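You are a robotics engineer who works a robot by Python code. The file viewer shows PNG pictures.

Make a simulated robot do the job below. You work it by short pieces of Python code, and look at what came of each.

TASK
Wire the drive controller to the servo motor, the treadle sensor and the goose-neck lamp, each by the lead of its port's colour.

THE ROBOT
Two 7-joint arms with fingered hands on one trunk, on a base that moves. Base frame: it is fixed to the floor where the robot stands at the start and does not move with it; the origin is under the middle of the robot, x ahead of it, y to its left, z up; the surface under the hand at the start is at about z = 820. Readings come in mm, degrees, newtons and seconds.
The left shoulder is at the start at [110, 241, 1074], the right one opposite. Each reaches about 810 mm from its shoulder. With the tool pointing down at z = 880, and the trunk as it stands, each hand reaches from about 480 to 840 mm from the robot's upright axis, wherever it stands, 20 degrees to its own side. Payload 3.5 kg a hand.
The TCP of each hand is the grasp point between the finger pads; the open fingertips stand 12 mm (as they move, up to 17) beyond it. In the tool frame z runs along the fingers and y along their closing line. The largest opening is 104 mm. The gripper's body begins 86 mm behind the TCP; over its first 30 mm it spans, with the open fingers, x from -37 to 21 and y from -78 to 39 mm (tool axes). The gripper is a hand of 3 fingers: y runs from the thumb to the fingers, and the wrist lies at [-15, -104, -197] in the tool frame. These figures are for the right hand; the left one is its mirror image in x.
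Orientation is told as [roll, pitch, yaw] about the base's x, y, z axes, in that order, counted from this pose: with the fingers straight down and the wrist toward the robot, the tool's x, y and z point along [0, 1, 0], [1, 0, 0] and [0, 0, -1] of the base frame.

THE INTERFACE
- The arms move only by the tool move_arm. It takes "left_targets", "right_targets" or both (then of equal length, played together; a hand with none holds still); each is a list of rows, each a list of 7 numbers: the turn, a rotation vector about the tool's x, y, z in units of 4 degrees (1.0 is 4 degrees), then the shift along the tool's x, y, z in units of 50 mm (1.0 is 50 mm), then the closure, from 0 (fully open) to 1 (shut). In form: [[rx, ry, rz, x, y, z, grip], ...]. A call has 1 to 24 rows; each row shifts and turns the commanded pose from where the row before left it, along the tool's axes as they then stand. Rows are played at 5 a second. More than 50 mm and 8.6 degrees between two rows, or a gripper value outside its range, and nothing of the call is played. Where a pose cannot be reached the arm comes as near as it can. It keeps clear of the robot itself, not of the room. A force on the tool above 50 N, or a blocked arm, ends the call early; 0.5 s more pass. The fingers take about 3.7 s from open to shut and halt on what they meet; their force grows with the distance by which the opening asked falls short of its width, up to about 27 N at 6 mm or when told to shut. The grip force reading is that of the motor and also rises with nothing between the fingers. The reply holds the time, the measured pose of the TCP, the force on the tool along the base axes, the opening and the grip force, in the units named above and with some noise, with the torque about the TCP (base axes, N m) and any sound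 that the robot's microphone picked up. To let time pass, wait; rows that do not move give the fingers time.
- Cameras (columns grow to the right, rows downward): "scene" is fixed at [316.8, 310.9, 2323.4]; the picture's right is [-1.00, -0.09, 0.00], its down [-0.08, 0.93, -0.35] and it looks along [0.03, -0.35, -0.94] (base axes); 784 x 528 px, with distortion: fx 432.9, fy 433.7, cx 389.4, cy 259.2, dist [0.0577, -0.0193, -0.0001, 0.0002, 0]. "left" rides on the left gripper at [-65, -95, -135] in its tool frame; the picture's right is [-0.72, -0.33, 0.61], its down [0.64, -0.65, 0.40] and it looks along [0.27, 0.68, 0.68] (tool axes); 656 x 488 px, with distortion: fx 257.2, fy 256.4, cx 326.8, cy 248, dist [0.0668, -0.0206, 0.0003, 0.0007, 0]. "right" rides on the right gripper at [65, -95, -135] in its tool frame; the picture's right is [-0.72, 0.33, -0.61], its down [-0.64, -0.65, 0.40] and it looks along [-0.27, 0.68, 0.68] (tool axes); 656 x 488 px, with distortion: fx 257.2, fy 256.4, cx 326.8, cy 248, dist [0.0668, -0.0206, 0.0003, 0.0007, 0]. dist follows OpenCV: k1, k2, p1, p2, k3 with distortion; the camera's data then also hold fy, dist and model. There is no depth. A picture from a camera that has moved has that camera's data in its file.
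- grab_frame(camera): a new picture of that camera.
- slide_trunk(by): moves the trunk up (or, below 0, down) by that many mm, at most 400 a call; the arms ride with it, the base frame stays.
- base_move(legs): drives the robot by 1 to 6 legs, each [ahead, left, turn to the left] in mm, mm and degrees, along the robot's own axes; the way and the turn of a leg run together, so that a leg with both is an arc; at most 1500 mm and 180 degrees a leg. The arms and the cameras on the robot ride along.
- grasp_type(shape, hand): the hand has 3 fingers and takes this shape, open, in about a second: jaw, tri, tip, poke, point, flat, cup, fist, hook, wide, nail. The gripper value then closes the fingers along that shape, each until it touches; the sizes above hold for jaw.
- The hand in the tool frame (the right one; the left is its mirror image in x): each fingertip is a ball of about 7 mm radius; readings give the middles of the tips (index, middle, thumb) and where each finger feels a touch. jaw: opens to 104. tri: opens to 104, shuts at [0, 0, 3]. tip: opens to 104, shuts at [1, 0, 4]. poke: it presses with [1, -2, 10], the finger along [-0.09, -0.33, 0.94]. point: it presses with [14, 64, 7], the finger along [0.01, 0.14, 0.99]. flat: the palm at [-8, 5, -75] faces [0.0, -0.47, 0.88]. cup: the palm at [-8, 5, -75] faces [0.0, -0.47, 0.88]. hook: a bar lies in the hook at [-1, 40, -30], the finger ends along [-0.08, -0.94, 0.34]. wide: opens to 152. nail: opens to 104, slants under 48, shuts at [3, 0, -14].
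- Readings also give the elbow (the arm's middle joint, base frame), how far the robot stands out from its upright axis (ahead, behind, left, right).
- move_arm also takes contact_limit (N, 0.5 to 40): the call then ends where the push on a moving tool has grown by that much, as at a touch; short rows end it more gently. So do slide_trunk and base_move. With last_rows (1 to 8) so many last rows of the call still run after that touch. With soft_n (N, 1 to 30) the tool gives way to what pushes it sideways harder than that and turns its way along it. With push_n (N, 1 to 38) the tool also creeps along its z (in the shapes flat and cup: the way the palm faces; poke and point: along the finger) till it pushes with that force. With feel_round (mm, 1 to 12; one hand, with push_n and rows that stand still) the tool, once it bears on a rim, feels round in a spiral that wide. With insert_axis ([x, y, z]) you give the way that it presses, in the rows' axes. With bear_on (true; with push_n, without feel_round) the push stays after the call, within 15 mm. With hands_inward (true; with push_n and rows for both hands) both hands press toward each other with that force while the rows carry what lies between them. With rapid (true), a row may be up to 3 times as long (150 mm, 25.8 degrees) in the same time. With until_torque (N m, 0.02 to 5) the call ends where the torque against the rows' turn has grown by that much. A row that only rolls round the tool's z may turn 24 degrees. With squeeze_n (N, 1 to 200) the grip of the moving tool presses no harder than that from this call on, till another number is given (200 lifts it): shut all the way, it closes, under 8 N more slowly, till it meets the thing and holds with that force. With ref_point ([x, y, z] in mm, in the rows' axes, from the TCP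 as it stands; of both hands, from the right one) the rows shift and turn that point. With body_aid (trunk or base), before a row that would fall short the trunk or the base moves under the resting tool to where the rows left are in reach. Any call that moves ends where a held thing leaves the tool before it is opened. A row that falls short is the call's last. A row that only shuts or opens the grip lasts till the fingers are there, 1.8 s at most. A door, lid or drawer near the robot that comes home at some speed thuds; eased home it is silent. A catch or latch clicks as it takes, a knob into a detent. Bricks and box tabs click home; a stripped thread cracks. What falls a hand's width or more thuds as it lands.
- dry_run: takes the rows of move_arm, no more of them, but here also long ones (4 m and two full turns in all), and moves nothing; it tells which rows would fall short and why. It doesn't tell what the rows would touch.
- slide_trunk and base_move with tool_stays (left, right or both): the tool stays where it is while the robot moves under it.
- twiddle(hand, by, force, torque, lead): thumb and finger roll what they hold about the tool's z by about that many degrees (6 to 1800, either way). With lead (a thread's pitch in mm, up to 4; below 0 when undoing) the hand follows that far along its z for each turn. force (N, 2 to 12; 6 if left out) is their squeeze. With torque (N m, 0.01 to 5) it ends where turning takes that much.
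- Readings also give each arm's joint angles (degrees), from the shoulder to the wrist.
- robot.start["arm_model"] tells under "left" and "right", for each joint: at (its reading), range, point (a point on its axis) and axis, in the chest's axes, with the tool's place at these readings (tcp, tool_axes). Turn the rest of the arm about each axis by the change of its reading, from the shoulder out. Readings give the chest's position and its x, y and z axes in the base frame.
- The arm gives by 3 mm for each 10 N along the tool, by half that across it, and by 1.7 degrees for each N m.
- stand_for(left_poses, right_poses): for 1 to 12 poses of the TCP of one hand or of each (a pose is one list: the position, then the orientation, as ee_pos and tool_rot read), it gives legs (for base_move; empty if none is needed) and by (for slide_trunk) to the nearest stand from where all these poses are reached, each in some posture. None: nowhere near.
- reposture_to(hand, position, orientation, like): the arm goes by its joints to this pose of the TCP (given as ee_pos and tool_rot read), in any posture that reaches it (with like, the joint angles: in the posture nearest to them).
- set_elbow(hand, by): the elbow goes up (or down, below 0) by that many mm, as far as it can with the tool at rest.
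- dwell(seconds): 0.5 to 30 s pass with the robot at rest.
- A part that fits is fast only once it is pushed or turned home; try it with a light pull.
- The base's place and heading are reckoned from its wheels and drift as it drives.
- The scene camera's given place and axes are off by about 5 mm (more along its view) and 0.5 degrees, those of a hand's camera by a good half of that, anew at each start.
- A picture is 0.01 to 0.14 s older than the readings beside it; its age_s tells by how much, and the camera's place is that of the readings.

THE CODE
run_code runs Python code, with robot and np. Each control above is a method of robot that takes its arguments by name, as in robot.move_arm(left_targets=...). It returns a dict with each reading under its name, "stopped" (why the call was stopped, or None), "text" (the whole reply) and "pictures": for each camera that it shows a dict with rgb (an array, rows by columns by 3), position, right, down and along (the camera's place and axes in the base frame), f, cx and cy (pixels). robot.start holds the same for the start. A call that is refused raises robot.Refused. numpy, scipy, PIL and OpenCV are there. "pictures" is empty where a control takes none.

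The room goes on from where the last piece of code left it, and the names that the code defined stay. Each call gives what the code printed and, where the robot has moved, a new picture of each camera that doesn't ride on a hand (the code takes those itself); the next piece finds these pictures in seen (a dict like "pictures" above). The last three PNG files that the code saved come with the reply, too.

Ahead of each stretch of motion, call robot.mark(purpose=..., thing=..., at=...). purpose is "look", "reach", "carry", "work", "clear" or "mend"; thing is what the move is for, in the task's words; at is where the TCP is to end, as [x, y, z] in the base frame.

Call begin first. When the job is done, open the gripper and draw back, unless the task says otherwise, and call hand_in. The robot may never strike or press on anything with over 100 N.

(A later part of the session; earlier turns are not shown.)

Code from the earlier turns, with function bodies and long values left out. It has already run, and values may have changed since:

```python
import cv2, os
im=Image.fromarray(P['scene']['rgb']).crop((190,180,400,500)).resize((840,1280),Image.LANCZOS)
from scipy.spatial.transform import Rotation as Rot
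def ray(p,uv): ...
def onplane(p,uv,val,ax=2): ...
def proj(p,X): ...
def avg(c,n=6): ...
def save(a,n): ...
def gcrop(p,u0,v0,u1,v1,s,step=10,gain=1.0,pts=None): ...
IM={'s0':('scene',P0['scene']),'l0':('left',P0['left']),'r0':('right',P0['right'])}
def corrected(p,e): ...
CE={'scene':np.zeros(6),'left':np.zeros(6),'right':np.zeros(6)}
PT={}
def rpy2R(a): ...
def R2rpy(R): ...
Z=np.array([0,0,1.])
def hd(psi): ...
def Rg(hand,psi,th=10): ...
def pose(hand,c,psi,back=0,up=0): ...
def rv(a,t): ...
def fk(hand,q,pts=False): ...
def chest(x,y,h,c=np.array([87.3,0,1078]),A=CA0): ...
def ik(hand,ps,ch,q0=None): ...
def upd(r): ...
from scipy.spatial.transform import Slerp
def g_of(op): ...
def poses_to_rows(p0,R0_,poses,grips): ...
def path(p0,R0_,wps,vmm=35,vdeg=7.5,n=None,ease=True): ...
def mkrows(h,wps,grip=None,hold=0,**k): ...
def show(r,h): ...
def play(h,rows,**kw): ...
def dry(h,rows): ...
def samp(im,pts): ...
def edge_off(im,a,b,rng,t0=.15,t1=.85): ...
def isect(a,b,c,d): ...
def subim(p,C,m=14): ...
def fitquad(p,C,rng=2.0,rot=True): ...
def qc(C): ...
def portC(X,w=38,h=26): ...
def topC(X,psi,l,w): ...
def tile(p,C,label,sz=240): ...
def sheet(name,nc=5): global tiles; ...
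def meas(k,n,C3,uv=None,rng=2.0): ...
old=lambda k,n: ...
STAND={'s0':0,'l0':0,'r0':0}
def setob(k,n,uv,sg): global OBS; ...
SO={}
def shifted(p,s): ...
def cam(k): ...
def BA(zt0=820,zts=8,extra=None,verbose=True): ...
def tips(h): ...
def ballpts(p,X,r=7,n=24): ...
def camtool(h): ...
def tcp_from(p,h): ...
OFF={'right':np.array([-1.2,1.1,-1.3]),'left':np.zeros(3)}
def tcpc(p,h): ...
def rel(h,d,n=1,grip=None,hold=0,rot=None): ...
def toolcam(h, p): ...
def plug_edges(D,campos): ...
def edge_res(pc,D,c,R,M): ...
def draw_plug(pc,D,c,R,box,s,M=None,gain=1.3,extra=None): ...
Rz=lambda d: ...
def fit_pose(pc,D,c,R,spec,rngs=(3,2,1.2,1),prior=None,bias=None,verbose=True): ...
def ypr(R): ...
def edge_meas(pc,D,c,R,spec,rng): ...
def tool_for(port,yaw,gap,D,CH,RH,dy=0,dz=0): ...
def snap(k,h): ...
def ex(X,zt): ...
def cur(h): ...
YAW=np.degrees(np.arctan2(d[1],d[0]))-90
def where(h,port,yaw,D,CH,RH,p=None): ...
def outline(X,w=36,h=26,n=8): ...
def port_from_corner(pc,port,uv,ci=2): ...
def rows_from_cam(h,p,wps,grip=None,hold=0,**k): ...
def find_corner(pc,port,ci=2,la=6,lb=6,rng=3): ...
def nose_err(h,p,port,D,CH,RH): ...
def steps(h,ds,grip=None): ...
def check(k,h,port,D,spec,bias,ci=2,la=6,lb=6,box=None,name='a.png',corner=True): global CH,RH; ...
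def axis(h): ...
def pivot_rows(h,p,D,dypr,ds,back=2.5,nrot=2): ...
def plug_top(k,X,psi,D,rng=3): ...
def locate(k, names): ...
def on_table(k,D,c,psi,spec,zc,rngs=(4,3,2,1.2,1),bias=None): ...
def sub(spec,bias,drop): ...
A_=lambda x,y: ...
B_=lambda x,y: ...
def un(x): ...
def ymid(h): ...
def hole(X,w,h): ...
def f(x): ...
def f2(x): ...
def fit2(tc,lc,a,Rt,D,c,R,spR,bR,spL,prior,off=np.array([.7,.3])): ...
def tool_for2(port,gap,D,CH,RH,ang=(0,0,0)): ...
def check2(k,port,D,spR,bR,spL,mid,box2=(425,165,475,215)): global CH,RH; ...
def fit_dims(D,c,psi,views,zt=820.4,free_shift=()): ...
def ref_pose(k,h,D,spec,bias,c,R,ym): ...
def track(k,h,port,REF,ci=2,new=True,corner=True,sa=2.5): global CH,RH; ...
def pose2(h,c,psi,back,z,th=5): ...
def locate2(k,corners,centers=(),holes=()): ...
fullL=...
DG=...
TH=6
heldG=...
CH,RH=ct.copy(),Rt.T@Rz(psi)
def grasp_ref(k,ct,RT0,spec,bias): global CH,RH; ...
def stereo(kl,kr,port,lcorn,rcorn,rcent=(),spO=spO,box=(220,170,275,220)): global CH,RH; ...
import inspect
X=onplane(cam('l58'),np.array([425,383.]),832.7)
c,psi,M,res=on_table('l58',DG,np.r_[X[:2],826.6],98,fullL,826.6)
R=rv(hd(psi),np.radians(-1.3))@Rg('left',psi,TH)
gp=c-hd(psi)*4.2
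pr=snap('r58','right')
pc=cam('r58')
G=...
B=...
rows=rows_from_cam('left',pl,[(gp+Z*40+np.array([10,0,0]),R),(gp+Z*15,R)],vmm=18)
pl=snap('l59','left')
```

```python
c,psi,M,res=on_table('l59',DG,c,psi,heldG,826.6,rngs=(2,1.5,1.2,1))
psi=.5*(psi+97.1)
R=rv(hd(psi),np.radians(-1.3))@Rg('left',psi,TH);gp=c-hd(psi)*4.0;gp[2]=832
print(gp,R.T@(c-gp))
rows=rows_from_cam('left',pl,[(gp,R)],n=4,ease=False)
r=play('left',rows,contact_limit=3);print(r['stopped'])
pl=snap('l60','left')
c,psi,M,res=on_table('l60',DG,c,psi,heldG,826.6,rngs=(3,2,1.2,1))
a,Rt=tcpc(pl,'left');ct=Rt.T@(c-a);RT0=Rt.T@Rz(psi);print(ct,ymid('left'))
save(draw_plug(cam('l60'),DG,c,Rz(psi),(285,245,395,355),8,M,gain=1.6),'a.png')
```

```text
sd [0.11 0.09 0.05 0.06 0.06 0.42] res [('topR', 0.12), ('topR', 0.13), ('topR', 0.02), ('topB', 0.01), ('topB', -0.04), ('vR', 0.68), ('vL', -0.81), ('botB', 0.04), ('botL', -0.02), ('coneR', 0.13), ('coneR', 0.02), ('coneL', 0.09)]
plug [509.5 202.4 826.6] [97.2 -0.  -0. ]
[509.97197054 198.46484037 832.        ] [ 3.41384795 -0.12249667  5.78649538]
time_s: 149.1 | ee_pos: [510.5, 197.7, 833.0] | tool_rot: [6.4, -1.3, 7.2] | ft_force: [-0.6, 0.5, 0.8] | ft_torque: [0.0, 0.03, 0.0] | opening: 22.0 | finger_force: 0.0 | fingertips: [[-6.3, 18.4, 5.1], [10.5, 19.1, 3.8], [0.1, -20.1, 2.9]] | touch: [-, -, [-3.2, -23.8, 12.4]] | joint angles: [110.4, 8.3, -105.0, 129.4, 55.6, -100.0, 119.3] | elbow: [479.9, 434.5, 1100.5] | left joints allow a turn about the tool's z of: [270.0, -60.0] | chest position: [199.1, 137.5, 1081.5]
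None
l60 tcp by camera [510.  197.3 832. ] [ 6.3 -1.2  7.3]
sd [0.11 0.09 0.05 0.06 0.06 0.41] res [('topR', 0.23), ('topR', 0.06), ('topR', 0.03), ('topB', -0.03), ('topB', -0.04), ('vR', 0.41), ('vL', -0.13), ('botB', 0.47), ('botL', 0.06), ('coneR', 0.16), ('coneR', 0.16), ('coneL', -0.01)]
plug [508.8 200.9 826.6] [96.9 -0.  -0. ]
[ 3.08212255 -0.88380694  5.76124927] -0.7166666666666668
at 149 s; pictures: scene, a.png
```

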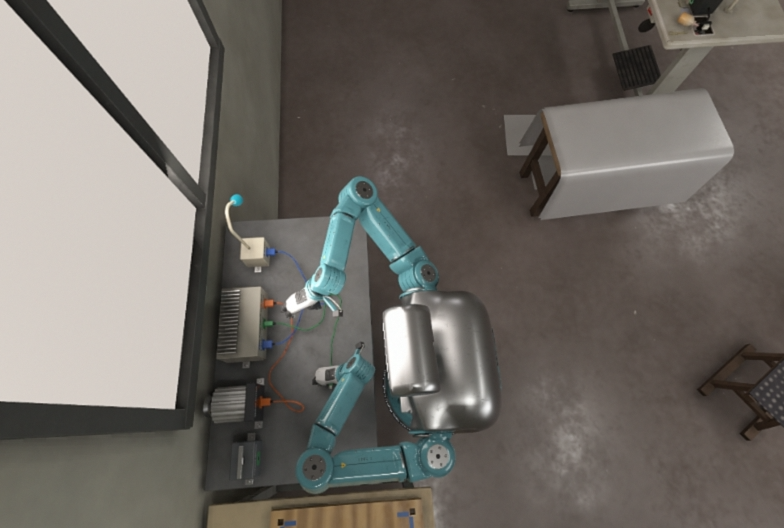

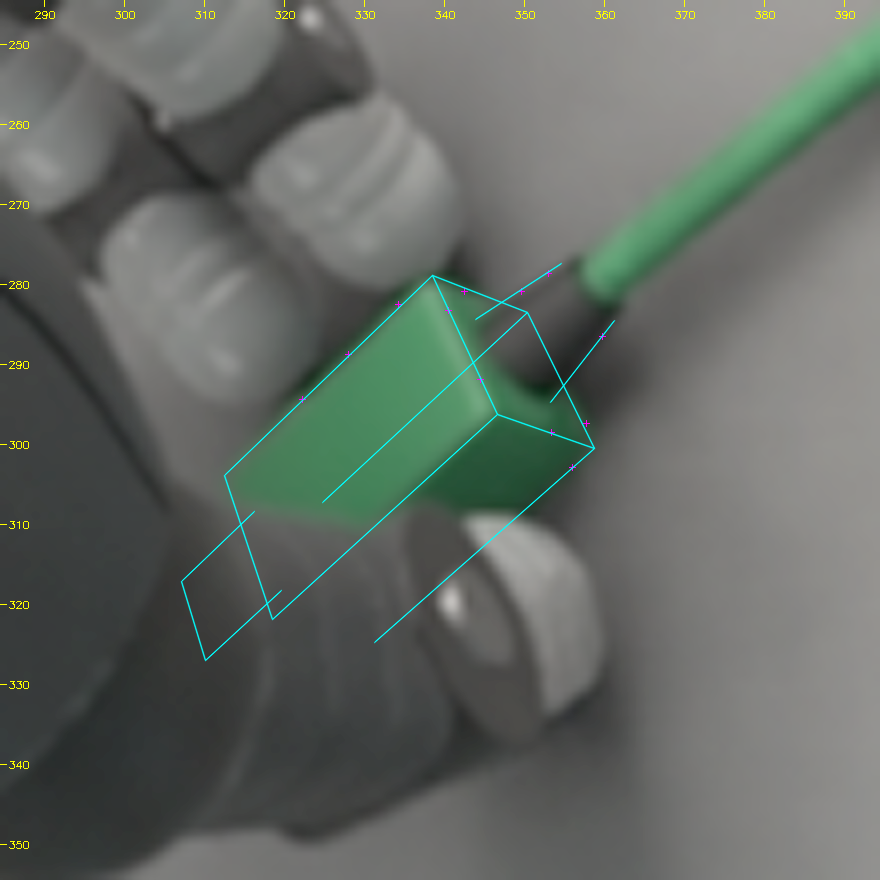

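```python
BIASG=np.array(res)
r=play('left',[[0,0,0,0,0,0,1.0]]*2,squeeze_n=15);print(r['stopped'])
REF=grasp_ref('l61',ct,RT0,heldG,BIASG)
```

```text
time_s: 150.5 | ee_pos: [510.3, 198.5, 834.2] | tool_rot: [6.2, -1.5, 6.7] | ft_force: [0.4, -0.6, 1.4] | mean force: [0.18, 0.13, 1.74] | ft_torque: [0.03, -0.01, 0.01] | opening: 8.8 | finger_force: 15.0 | fingertips: [[-6.9, 10.2, 4.7], [10.9, 11.7, 3.7], [-0.1, -12.4, 3.3]] | touch: [[-7.1, 7.6, 5.0], [12.8, 6.9, 2.7], [0.0, -7.8, 2.8]] | joint angles: [110.5, 8.4, -105.1, 129.8, 55.3, -99.9, 119.2] | elbow: [479.9, 434.5, 1100.5] | left joints allow a turn about the tool's z of: [270.0, -60.0] | chest position: [199.1, 137.4, 1081.4]
None
l61 tcp by camera [511.  198.1 833.6] [ 6.2 -1.4  6.8]
sd [0.22 0.35 0.45 2.02 0.79 0.7 ] res [('topR', -0.31), ('topR', 0.01), ('topR', 0.01), ('topB', 0.05), ('topB', 0.21), ('vR', 0.11), ('vL', 0.13), ('botB', -0.07), ('botL', 0.23), ('coneR', -0.39), ('coneR', -0.1), ('coneL', 0.16)]
[ 3.4 -0.3  5.4] -0.8134831460674166 [-2.  -1.8  0.2]
[ -9.8 -10.9   0.1]
[  7.9 -11.6   2.5]
[-4.1 12.   1.5]
at 151 s; pictures: scene, a.png
```

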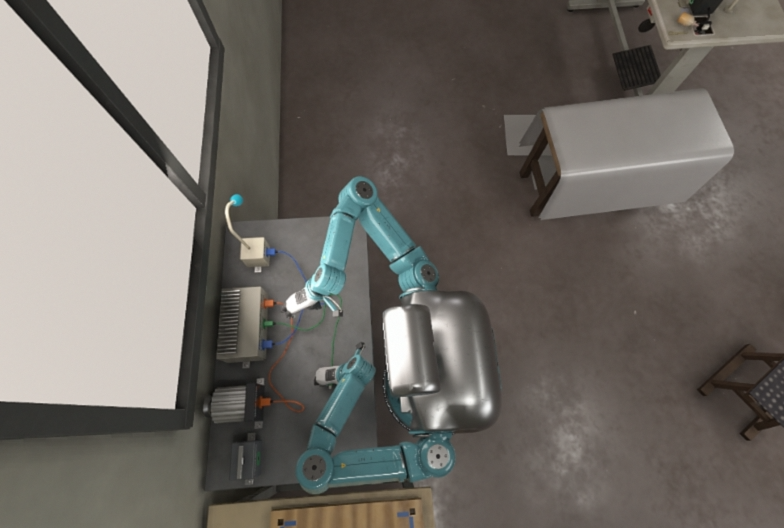

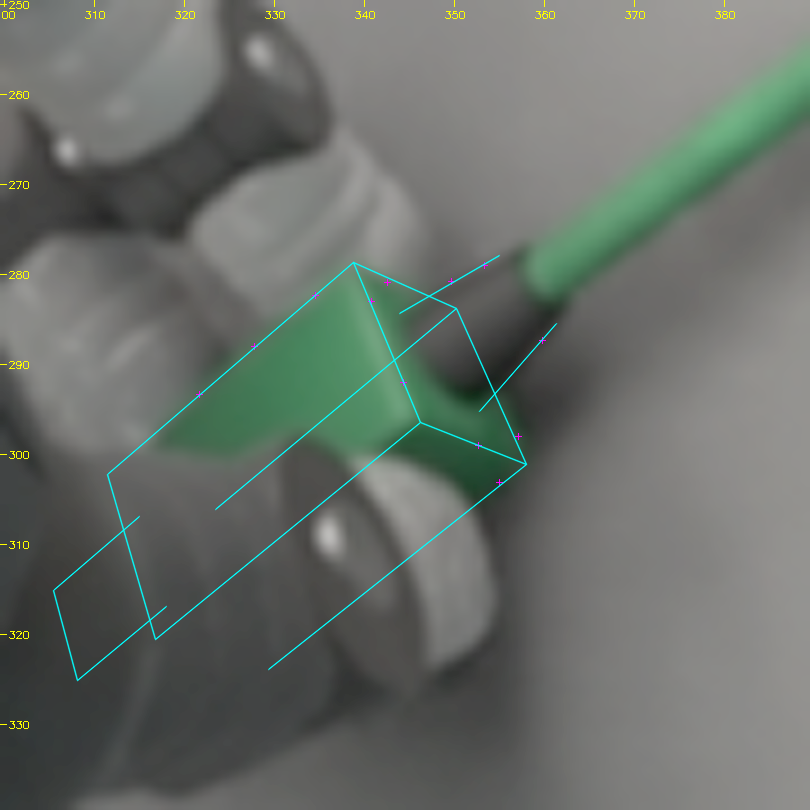

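```python
port=PT['tread']
pT,RT=tool_for2(port,6.5,DG,CH,RH);print(pT.round(1),R2rpy(RT).round(1))
a,Rt=cur('left')
sl=Slerp([0,1],Rot.from_matrix([Rt,RT]));Ri=lambda f:sl(f).as_matrix()
W1=[(a+np.array([0,3,30]),Rt),(np.array([520,260,910.]),Ri(.15)),(np.array([560,360,917.]),Ri(.6)),(np.array([610,420,900.]),Ri(.92))]
W2=[(pT-hd(YAW)*18+Z*5,RT),(pT,RT)]
dry('left',mkrows('left',W1,vmm=20))
dry('left',mkrows('left',W1+W2+[(pT+hd(YAW)*28,RT)],vmm=24))
```

```text
[658.4 437.6 865.6] [  4.5  -1.3 -79.1]
17 rows: every row is in reach
left fingertips at the last pose, as now bent (base frame): [[605.0, 409.0, 894.0], [622.0, 413.0, 897.0], [604.0, 433.0, 896.0]]
19 rows: every row is in reach
left fingertips at the last pose, as now bent (base frame): [[679.0, 431.0, 860.0], [697.0, 433.0, 862.0], [682.0, 455.0, 862.0]]
at 151 s; pictures: scene
```

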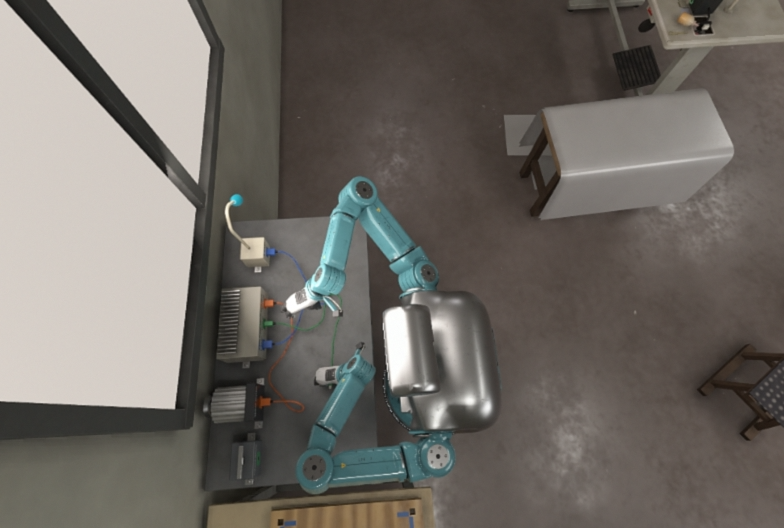

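```python
robot.mark(purpose='carry',thing='green lead, second plug, to the treadle sensor',at=[float(v) for v in pT])
r=play('left',mkrows('left',W1,vmm=17));print(r['stopped'])
pl=snap('l62','left');pr=snap('r62','right')
save(cv2.resize(pl['rgb'],None,fx=2,fy=2,interpolation=cv2.INTER_CUBIC),'b.png')
save(cv2.resize(pr['rgb'],None,fx=2,fy=2,interpolation=cv2.INTER_CUBIC),'c.png')
```

```text
time_s: 154.8 | ee_pos: [607.4, 419.2, 900.1] | tool_rot: [4.5, -1.4, -72.1] | ft_force: [-1.3, 0.0, -0.6] | ft_torque: [0.02, -0.02, 0.0] | opening: 7.3 | finger_force: 14.8 | fingertips: [[-6.0, 10.3, 4.8], [9.8, 10.7, 4.4], [-1.0, -15.1, 2.7]] | touch: [[-6.8, 6.1, 4.3], [11.9, 6.2, 4.2], [-1.2, -8.6, 3.2]] | joint angles: [111.4, 59.9, -95.9, 100.5, 117.5, -58.4, -48.1] | elbow: [325.9, 646.0, 1097.4] | left joints allow a turn about the tool's z of: [140.0, -190.0] | chest position: [199.0, 137.4, 1081.5]
None
l62 tcp by camera [608.6 418.1 899.1] [  4.7  -1.1 -71.9]
r62 tcp by camera [ 586.4   18.2 1020.7] [-0.1 -0.  18.2]
at 155 s; pictures: scene, b.png, c.png
```

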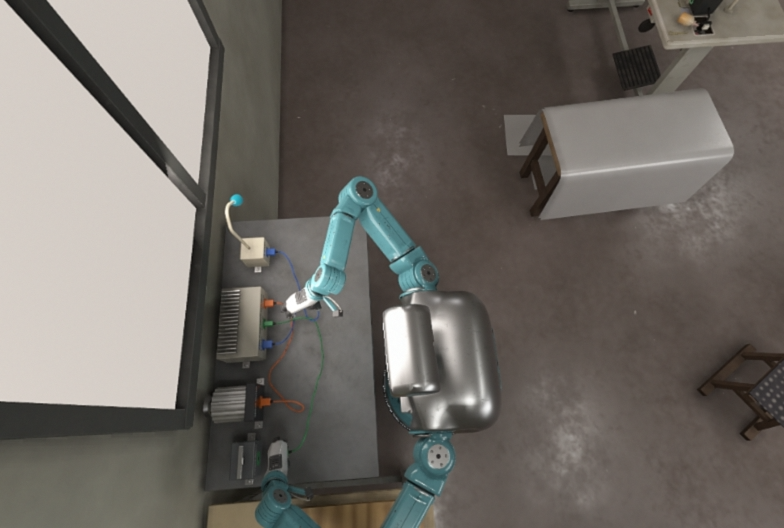

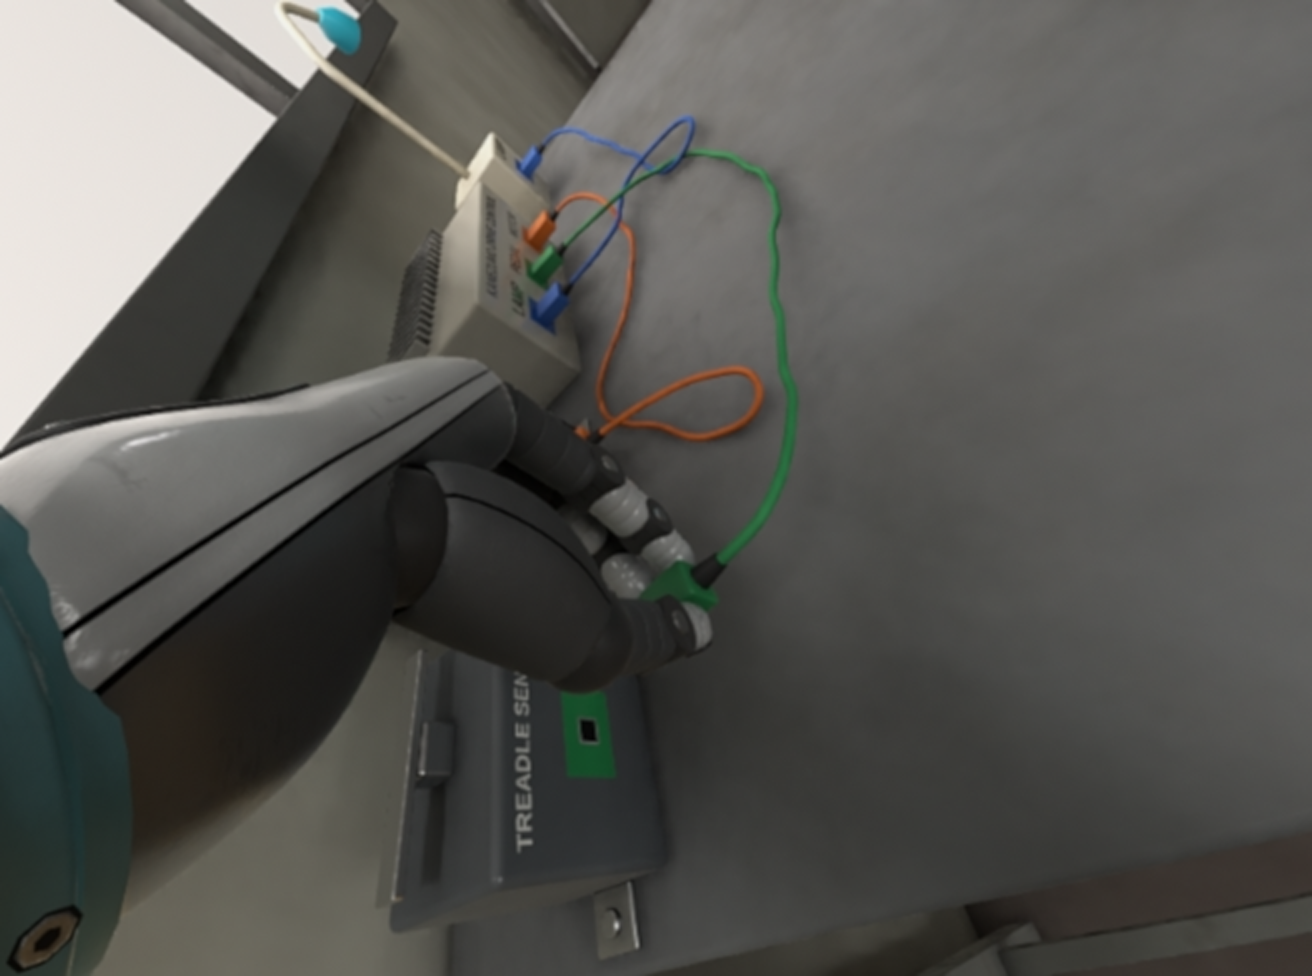

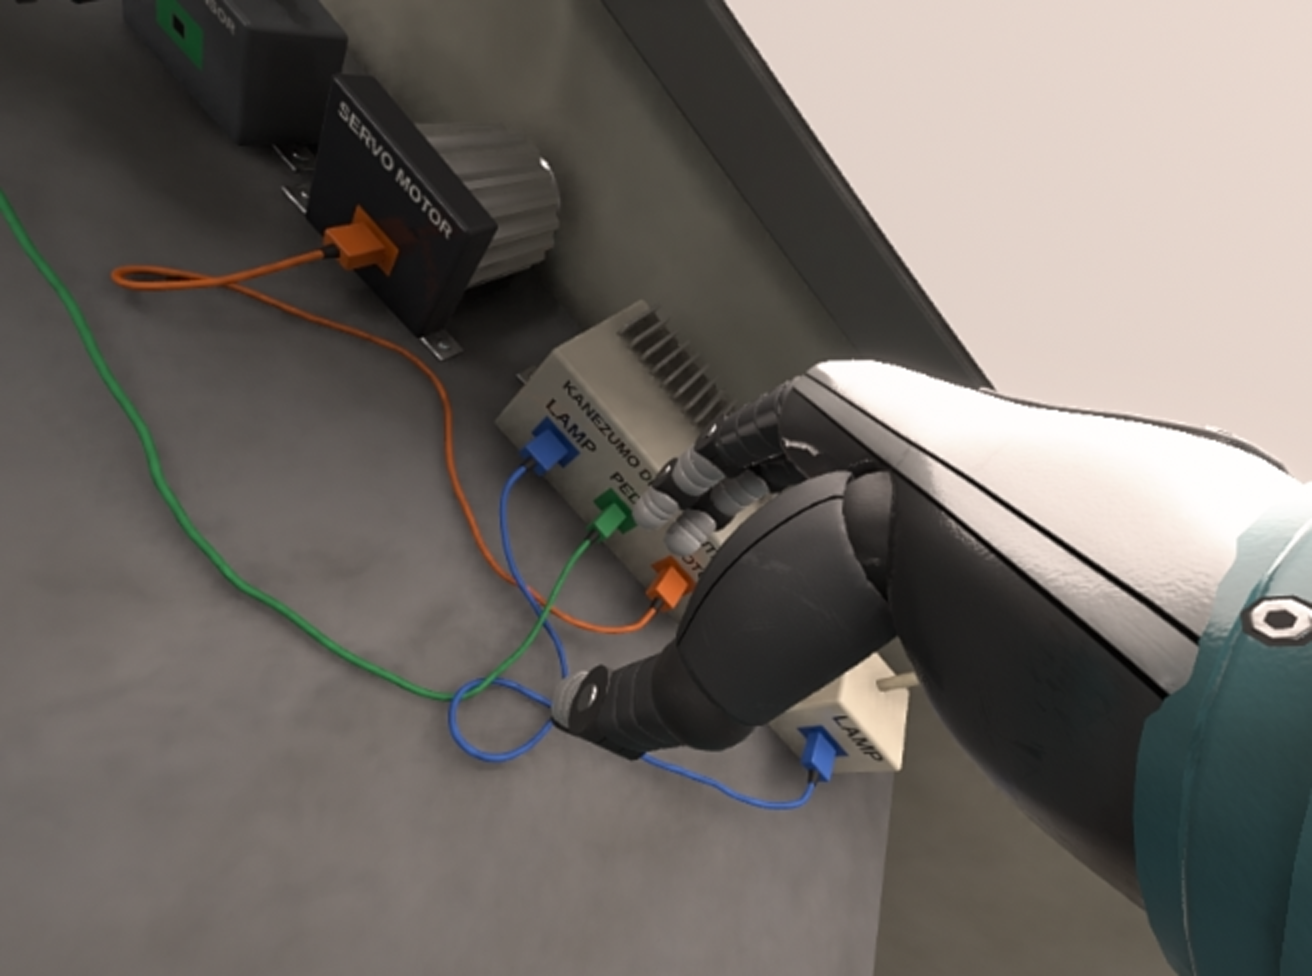

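```python
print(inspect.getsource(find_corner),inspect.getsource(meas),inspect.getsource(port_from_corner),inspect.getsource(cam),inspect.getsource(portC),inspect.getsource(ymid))
pc=cam('l62')
im=gcrop(pc,265,330,325,400,12,gain=1.6,pts=list(proj(pc,portC(port,36,26)))+[proj(pc,port)])
save(im,'b.png')
p,pv,e,o=track('l62','left',port,REF,new=False,corner=False)
```

```text
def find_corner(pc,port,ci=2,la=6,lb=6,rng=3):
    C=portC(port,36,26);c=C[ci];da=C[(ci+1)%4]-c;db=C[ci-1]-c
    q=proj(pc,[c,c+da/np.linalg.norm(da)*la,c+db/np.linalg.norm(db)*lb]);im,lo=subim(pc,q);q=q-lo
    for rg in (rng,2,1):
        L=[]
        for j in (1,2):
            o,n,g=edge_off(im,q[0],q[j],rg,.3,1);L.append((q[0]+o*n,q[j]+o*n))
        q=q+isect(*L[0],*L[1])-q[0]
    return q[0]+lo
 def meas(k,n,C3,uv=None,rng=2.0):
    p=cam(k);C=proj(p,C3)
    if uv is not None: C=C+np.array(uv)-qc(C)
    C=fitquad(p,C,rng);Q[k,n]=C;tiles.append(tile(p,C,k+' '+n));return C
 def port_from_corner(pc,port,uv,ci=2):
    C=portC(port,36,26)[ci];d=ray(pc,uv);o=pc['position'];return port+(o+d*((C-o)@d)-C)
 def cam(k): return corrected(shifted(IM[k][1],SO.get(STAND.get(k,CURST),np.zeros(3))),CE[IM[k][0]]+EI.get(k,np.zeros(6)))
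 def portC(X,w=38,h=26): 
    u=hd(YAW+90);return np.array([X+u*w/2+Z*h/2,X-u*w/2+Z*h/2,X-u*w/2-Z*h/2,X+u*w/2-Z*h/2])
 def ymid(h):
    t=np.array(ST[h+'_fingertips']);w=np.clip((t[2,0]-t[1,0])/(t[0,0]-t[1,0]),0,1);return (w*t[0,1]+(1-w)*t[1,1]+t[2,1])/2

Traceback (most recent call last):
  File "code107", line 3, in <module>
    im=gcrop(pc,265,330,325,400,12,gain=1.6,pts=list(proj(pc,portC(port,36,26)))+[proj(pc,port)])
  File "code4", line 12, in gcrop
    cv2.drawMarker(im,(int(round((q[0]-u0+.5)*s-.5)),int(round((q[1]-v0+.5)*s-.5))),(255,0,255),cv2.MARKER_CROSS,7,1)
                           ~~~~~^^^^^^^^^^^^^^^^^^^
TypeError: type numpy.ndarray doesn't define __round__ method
at 155 s; pictures: none, as the robot has not moved
```

```python
im=gcrop(pc,265,330,325,400,12,gain=1.6,pts=list(proj(pc,np.vstack([portC(port,36,26),port]))))
save(im,'b.png')
p,pv,e,o=track('l62','left',port,REF,new=False,corner=False)
```

```text
sd [0.23 0.39 0.52 3.84 0.76 0.87] res [('topR', -0.04), ('topR', 0.14), ('topR', -0.1), ('topB', -0.01), ('topB', 0.73), ('vR', 0.0), ('botB', -0.15), ('botL', -0.07), ('coneR', 0.26), ('coneR', -0.08), ('coneL', -0.52)]
tool [ 3.2 -1.   5.4] since grasp [-0.2  0.8 -0. ] [ 7.9 -6.9  2.9]
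nose by corner [-60.1  -4.5  36.5] [15.1 -7.1  3.1] by readings [-60.1  -4.5  36.5]
at 155 s; pictures: b.png, a.png
```

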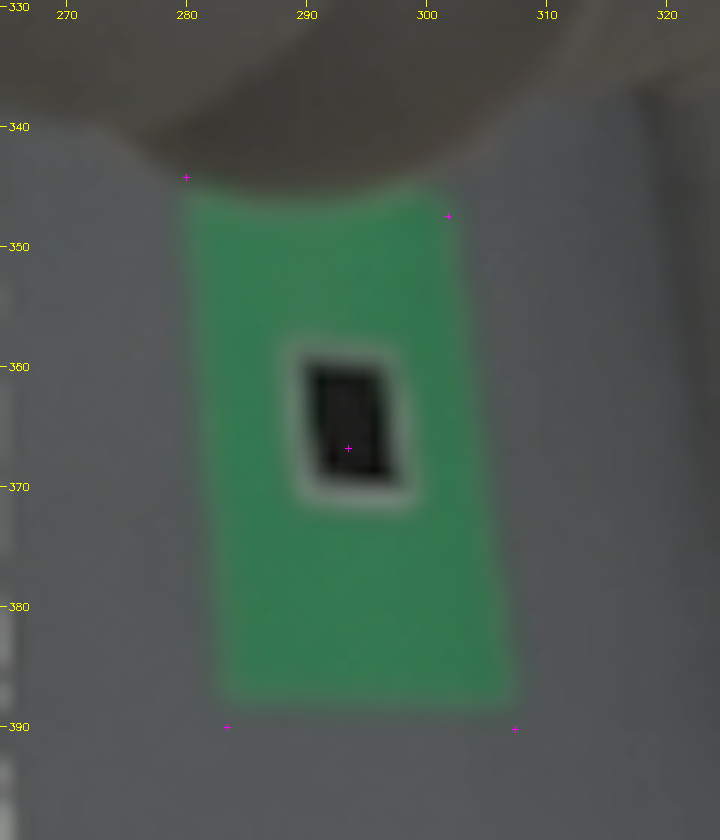

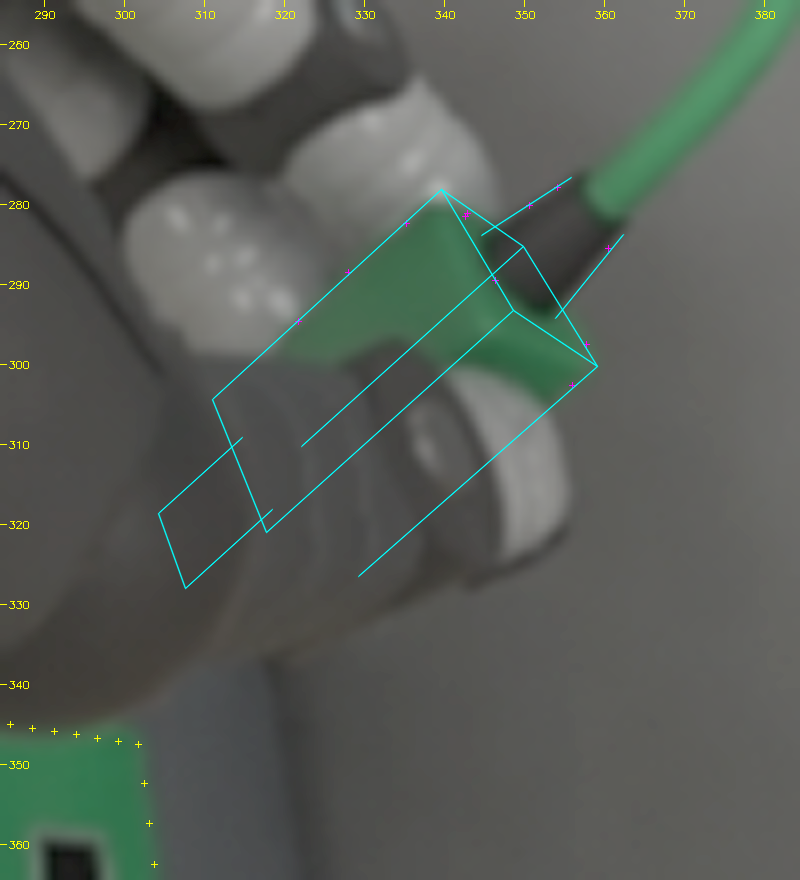

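```python
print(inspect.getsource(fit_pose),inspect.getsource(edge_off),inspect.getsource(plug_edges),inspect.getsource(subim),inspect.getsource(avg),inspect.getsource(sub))
def enh(p,box,s,lo,hi):
    q=dict(p);q['rgb']=np.clip((p['rgb'].astype(float)-lo)/(hi-lo)*255,0,255).astype(np.uint8);return q
t61=toolcam('left',IM['l61'][1]);t62=toolcam('left',IM['l62'][1])
box=(310,268,372,312)
A=[]
for t,lo,hi in((t61,0,140),(t62,0,90)):
    q=enh(t,box,12,lo,hi)
    A.append(np.hstack([gcrop(q,*box,12),draw_plug(q,DG,REF['c'],REF['R'],box,12,gain=1)]))
save(np.vstack(A),'a.png')
```

```text
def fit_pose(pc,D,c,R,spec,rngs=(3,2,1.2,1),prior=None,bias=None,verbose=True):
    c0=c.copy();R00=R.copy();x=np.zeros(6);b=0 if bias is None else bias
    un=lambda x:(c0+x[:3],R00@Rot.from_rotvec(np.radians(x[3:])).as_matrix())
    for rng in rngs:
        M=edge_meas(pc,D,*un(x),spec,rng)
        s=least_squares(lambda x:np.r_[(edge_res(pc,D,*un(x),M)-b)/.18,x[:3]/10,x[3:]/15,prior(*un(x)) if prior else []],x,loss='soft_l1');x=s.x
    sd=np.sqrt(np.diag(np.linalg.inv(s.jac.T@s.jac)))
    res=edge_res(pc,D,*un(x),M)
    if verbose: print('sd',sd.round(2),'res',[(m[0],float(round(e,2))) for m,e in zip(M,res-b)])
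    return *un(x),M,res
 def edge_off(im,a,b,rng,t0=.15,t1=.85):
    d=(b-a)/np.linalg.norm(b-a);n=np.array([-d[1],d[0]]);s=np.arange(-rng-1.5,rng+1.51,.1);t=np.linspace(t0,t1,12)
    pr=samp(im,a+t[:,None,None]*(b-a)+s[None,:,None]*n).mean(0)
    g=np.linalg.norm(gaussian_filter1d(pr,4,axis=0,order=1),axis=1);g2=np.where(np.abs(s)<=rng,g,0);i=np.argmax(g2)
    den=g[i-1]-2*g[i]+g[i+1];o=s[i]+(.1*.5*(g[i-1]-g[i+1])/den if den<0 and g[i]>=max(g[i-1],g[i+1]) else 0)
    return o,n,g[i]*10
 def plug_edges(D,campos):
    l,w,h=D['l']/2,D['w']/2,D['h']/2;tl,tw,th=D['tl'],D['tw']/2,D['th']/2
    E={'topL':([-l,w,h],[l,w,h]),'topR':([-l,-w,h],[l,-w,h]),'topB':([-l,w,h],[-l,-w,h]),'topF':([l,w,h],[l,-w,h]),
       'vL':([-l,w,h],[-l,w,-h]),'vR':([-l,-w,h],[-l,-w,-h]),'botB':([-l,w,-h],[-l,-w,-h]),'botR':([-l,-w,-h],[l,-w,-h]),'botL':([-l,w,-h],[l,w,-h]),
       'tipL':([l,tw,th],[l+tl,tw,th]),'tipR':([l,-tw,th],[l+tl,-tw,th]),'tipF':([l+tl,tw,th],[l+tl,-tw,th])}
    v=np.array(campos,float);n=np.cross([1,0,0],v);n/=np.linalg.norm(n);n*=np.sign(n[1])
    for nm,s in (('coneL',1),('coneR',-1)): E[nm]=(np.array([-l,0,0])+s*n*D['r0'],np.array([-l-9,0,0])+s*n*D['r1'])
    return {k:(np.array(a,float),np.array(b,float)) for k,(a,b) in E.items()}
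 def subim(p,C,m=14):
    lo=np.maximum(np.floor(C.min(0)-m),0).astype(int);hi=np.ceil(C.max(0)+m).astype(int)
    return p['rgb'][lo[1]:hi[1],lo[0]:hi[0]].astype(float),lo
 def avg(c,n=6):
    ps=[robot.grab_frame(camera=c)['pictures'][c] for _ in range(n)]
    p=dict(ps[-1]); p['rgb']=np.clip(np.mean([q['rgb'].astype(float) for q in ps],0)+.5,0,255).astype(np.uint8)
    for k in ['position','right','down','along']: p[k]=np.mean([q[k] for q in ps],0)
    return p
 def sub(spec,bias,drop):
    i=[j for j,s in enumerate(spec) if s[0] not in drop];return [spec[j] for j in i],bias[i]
at 155 s; pictures: a.png
```

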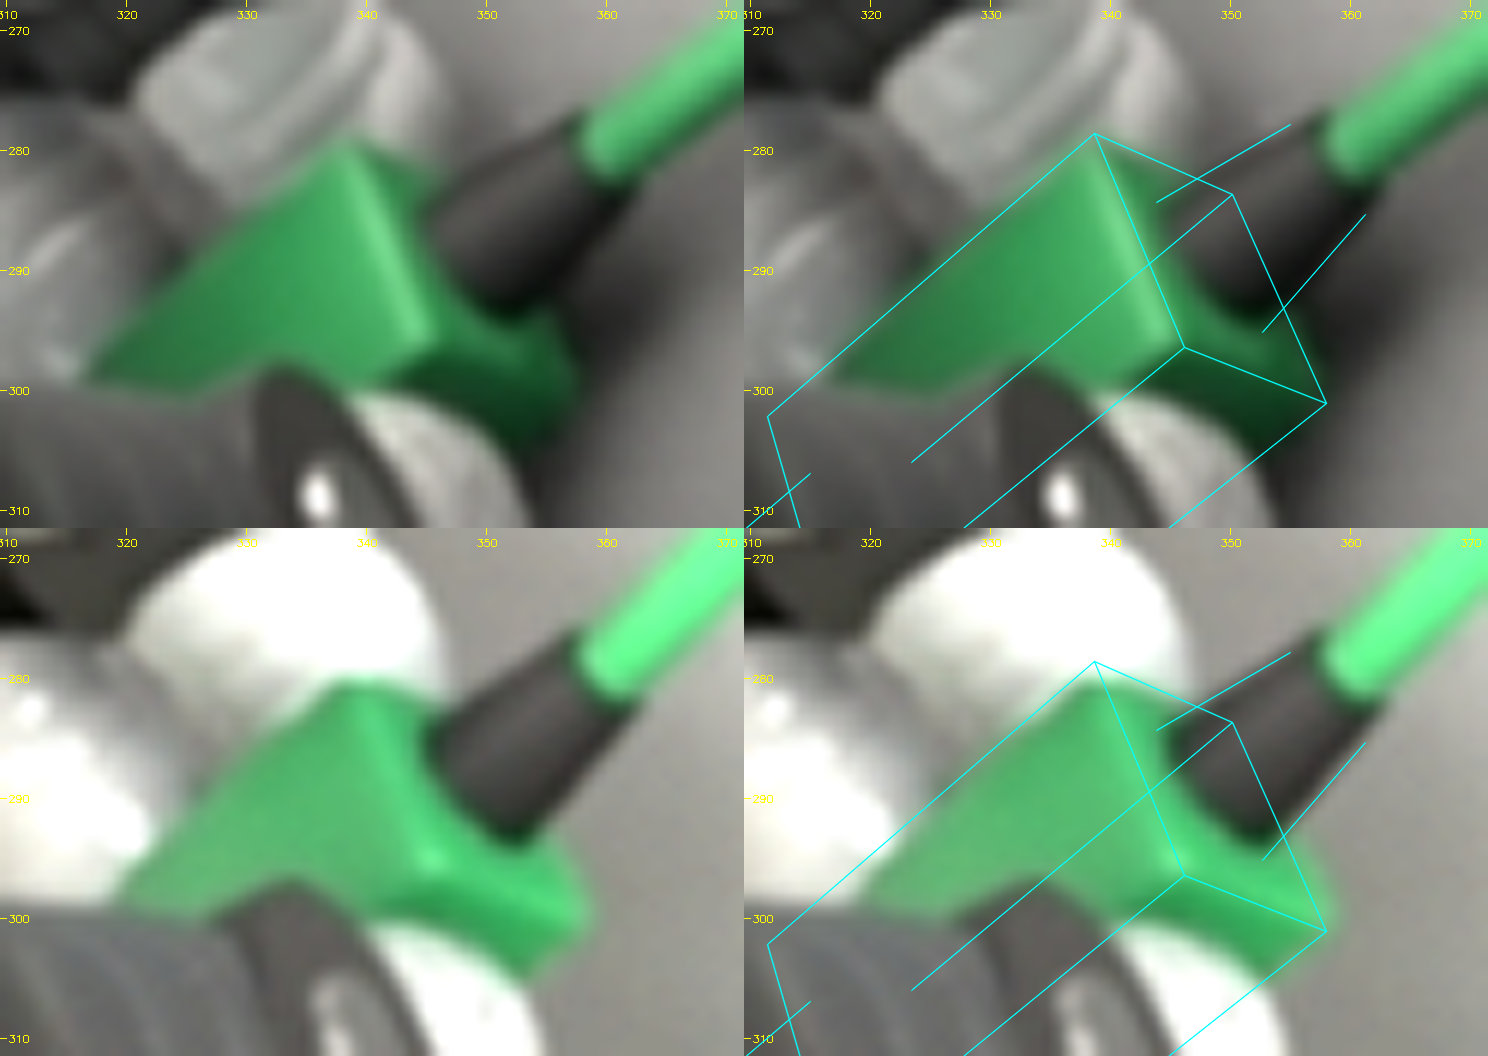

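```python
for k,(h,p) in IM.items():
    if h=='left':
        a,R_=tcpc(p,h);print(k,a.round(1),R2rpy(R_).round(1),STAND.get(k))
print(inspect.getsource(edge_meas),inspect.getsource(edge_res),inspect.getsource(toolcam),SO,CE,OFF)
```

```text
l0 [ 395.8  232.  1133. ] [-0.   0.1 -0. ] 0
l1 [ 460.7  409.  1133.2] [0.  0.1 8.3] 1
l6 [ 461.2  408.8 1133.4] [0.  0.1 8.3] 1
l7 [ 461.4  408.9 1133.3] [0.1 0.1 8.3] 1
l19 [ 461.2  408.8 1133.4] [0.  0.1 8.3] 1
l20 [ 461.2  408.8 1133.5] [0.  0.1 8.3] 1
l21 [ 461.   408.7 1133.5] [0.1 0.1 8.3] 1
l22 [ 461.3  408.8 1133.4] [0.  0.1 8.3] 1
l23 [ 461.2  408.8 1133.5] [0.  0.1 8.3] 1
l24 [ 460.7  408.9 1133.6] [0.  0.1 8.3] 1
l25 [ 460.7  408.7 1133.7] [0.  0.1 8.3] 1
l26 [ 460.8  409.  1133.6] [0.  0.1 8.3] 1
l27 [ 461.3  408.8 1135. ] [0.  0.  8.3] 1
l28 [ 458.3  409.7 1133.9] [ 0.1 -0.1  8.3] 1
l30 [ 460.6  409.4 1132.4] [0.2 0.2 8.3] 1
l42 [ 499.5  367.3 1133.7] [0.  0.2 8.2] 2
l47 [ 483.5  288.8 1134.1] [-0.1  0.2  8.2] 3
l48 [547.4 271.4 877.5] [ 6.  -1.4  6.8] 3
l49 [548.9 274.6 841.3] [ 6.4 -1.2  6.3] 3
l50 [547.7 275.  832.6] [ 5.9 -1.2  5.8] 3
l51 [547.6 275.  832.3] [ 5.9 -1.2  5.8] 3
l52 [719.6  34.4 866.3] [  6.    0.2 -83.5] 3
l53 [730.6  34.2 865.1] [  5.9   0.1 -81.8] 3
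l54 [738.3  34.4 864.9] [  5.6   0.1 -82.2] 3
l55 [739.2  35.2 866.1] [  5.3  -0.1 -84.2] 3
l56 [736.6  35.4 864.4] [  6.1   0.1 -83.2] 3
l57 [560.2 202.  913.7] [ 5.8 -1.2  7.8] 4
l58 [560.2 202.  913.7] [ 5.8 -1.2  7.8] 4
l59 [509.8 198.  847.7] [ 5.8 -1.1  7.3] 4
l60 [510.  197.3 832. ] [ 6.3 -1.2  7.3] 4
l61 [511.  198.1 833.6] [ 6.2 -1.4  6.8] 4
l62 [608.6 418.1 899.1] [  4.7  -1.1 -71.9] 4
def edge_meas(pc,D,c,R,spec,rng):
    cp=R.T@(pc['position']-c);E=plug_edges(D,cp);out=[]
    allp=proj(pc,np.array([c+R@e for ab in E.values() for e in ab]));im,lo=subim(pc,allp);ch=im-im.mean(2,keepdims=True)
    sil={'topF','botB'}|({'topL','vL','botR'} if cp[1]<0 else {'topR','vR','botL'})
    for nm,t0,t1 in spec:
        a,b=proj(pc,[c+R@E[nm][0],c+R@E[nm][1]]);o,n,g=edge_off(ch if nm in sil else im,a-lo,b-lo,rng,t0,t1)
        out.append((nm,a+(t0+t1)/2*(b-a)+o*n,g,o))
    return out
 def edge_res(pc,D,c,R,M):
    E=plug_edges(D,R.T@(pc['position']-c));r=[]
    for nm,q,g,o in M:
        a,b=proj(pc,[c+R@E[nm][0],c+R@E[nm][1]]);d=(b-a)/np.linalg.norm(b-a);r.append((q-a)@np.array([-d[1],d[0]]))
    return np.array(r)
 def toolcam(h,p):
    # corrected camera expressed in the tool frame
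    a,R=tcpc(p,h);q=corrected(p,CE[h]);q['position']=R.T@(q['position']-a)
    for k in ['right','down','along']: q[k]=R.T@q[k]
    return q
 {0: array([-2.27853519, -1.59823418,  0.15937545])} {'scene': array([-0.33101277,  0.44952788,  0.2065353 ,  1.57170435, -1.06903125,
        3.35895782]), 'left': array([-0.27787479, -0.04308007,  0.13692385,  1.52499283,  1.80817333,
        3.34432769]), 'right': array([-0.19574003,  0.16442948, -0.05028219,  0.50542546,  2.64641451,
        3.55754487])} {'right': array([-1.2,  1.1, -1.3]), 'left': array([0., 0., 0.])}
at 155 s; pictures: none, as the robot has not moved
```

```python
A=[]
box=(300,265,375,345)
for k in ['l52','l53','l55','l56']:
    pc_=cam(k);uv=find_corner(pc_,PT['cG'],3,rng=4);pv_=port_from_corner(pc_,PT['cG'],uv,3)
    a,Rt=tcpc(IM[k][1],'left');cs=pv_-hd(YAW)*(DG['l']/2+DG['tl']-9.6)
    print(k,(pv_-PT['cG']).round(1),'seated pose in tool',(Rt.T@(cs-a)).round(1),ypr(REF['R'].T@Rt.T@Rz(YAW)))
    q=enh(pc_,box,9,0,130)
    A.append(draw_plug(q,DG,cs,Rz(YAW),box,7,gain=1,extra=proj(pc_,outline(pv_))) if k in('l55','l56') else gcrop(q,*box,7))
A+= [gcrop(enh(cam('l62'),box,9,0,130),*box,7),gcrop(enh(cam('l61'),box,9,0,130),*box,7)]
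save(np.vstack([np.hstack(A[:3]),np.hstack(A[3:])]),'a.png')
```

```text
l52 [-0.  -0.2  0.1] seated pose in tool [18.2  2.   7.9] [ 4.3  1.6 -1.4]
l53 [-0.  -0.1  0. ] seated pose in tool [7.5 0.7 5.5] [ 2.7  1.5 -1.5]
l55 [-0.  -0.2  0.1] seated pose in tool [-1.2  0.5  5.6] [ 5.   0.9 -1.2]
l56 [ 0.  -0.1  0. ] seated pose in tool [1.5 0.9 4.2] [ 4.1  1.7 -1.4]
at 155 s; pictures: a.png
```

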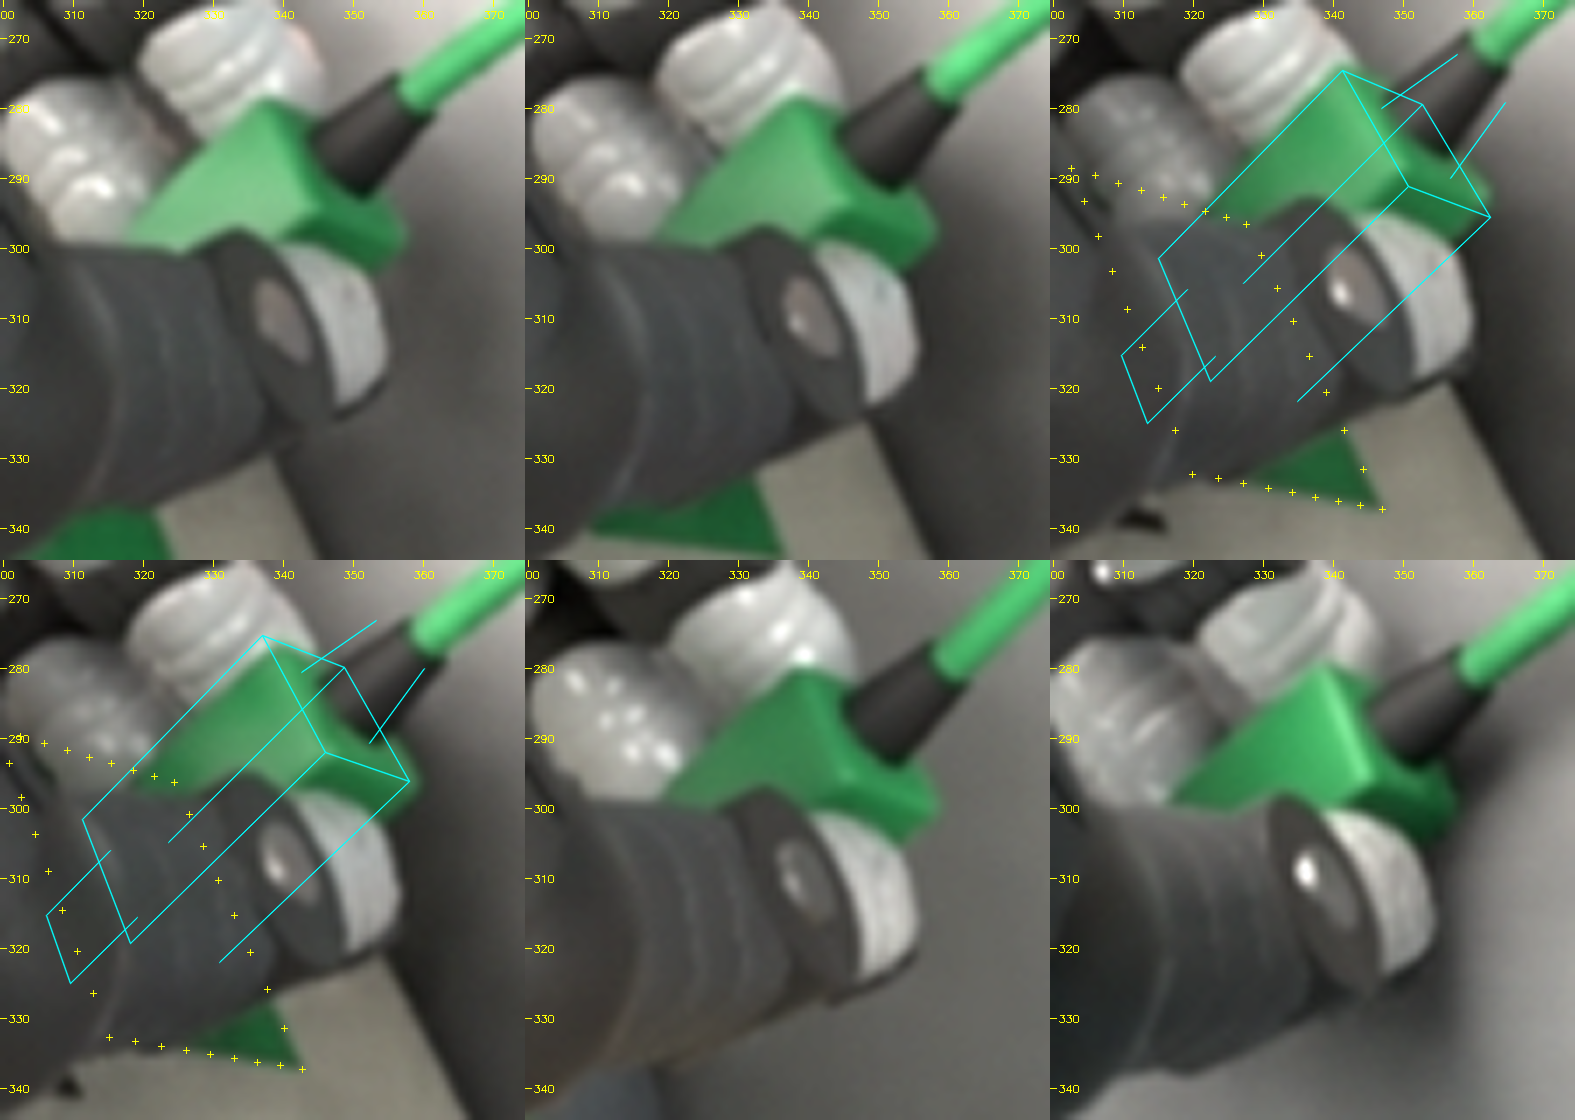

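```python
sp2,b2=sub(REF['sp'],REF['b'],['topB'])
for k in ['l51','l52','l53','l55','l56','l61','l62']:
    tc=toolcam('left',IM[k][1])
    c0=REF['c']+{'l55':[-4,1,0],'l56':[-2,1,0]}.get(k,[0,0,0]);R0=REF['R']@Rz(0 if k in('l51','l61') else 3)
    c_,R_,M,res=fit_pose(tc,DG,c0,R0,sp2,bias=b2,verbose=(k=='l62'),prior=lambda c,R:np.r_[(c-c0)/np.array([1.5,.8,.6]),np.degrees(Rot.from_matrix(R0.T@R).as_rotvec())/np.array([2,1.5,4])])
    print(k,c_.round(1),ypr(REF['R'].T@R_),'nose in tool',(c_+R_@[DG['l']/2+DG['tl'],0,0]).round(1), np.abs(res-b2).max().round(2), nose_err('left',IM[k][1],PT['cG'],DG,c_,R_) if k in('l52','l53','l55','l56') else '')
CH,RH=c_,R_
save(draw_plug(tc,DG,CH,RH,(285,255,385,365),8,M,gain=1.6),'a.png')
pc=cam('l62')
for ci in (0,3):
    uv=find_corner(pc,port,ci,rng=4);print(ci,(Rz(YAW).T@(port_from_corner(pc,port,uv,ci)-port)).round(1))
Cq=fitquad(pc,proj(pc,portC(port,9,8))+np.array([0,-2]),2);uv=qc(Cq);d=ray(pc,uv);o_=pc['position'];print('hole',uv,(Rz(YAW).T@(o_+d*((port-o_)@d)-port)).round(1),'ray',(Rz(YAW).T@d).round(2))
```

```text
l51 [3.4 0.2 5.2] [4.6 0.2 0.2] nose in tool [27.4 -0.7  7.2] 0.22 
l52 [ 3.5 -0.   5. ] [ 2.9  0.2 -0.2] nose in tool [27.5 -0.2  7. ] 0.37 (array([-5.32239222,  1.71962541,  1.94220809]), array([-1.4, -1.3,  1.3]))
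l53 [ 2.8 -0.3  5.2] [4.9 0.7 0.4] nose in tool [26.8 -1.3  7.4] 0.43 (array([4.89383128, 1.79858448, 0.13975314]), array([ 2.2, -0.8,  1.8]))
l55 [-0.9  0.3  5.5] [7.4 1.1 0.8] nose in tool [22.9 -1.8  7.7] 0.45 (array([9.79723977, 1.0047605 , 0.20790327]), array([2.3, 0.1, 2. ]))
l56 [1.7 0.5 5.4] [3.3 0.6 1.1] nose in tool [25.7  0.1  7.6] 0.32 (array([10.00000107,  0.02444554, -0.74276753]), array([-0.8, -1. ,  2.6]))
l61 [ 3.4 -0.3  5.4] [-0.  0.  0.] nose in tool [27.4  0.7  7.3] 0.0 
sd [0.25 0.43 0.57 1.81 1.42 1.13] res [('topR', -0.19), ('topR', 0.1), ('topR', -0.03), ('vR', -0.09), ('botB', -0.03), ('botL', -0.05), ('coneR', 0.3), ('coneR', -0.05), ('coneL', -0.35)]
l62 [ 3.1 -0.8  5.8] [2.7 0.2 0.7] nose in tool [27.1 -0.9  7.7] 0.35 
0 [-0.2 -1.5  0.3]
3 [-0.4 -1.3  0. ]
hole [293.64584639 364.80672779] [-0.5 -1.5  0.1] ray [ 0.7  -0.29 -0.65]
at 155 s; pictures: a.png
```

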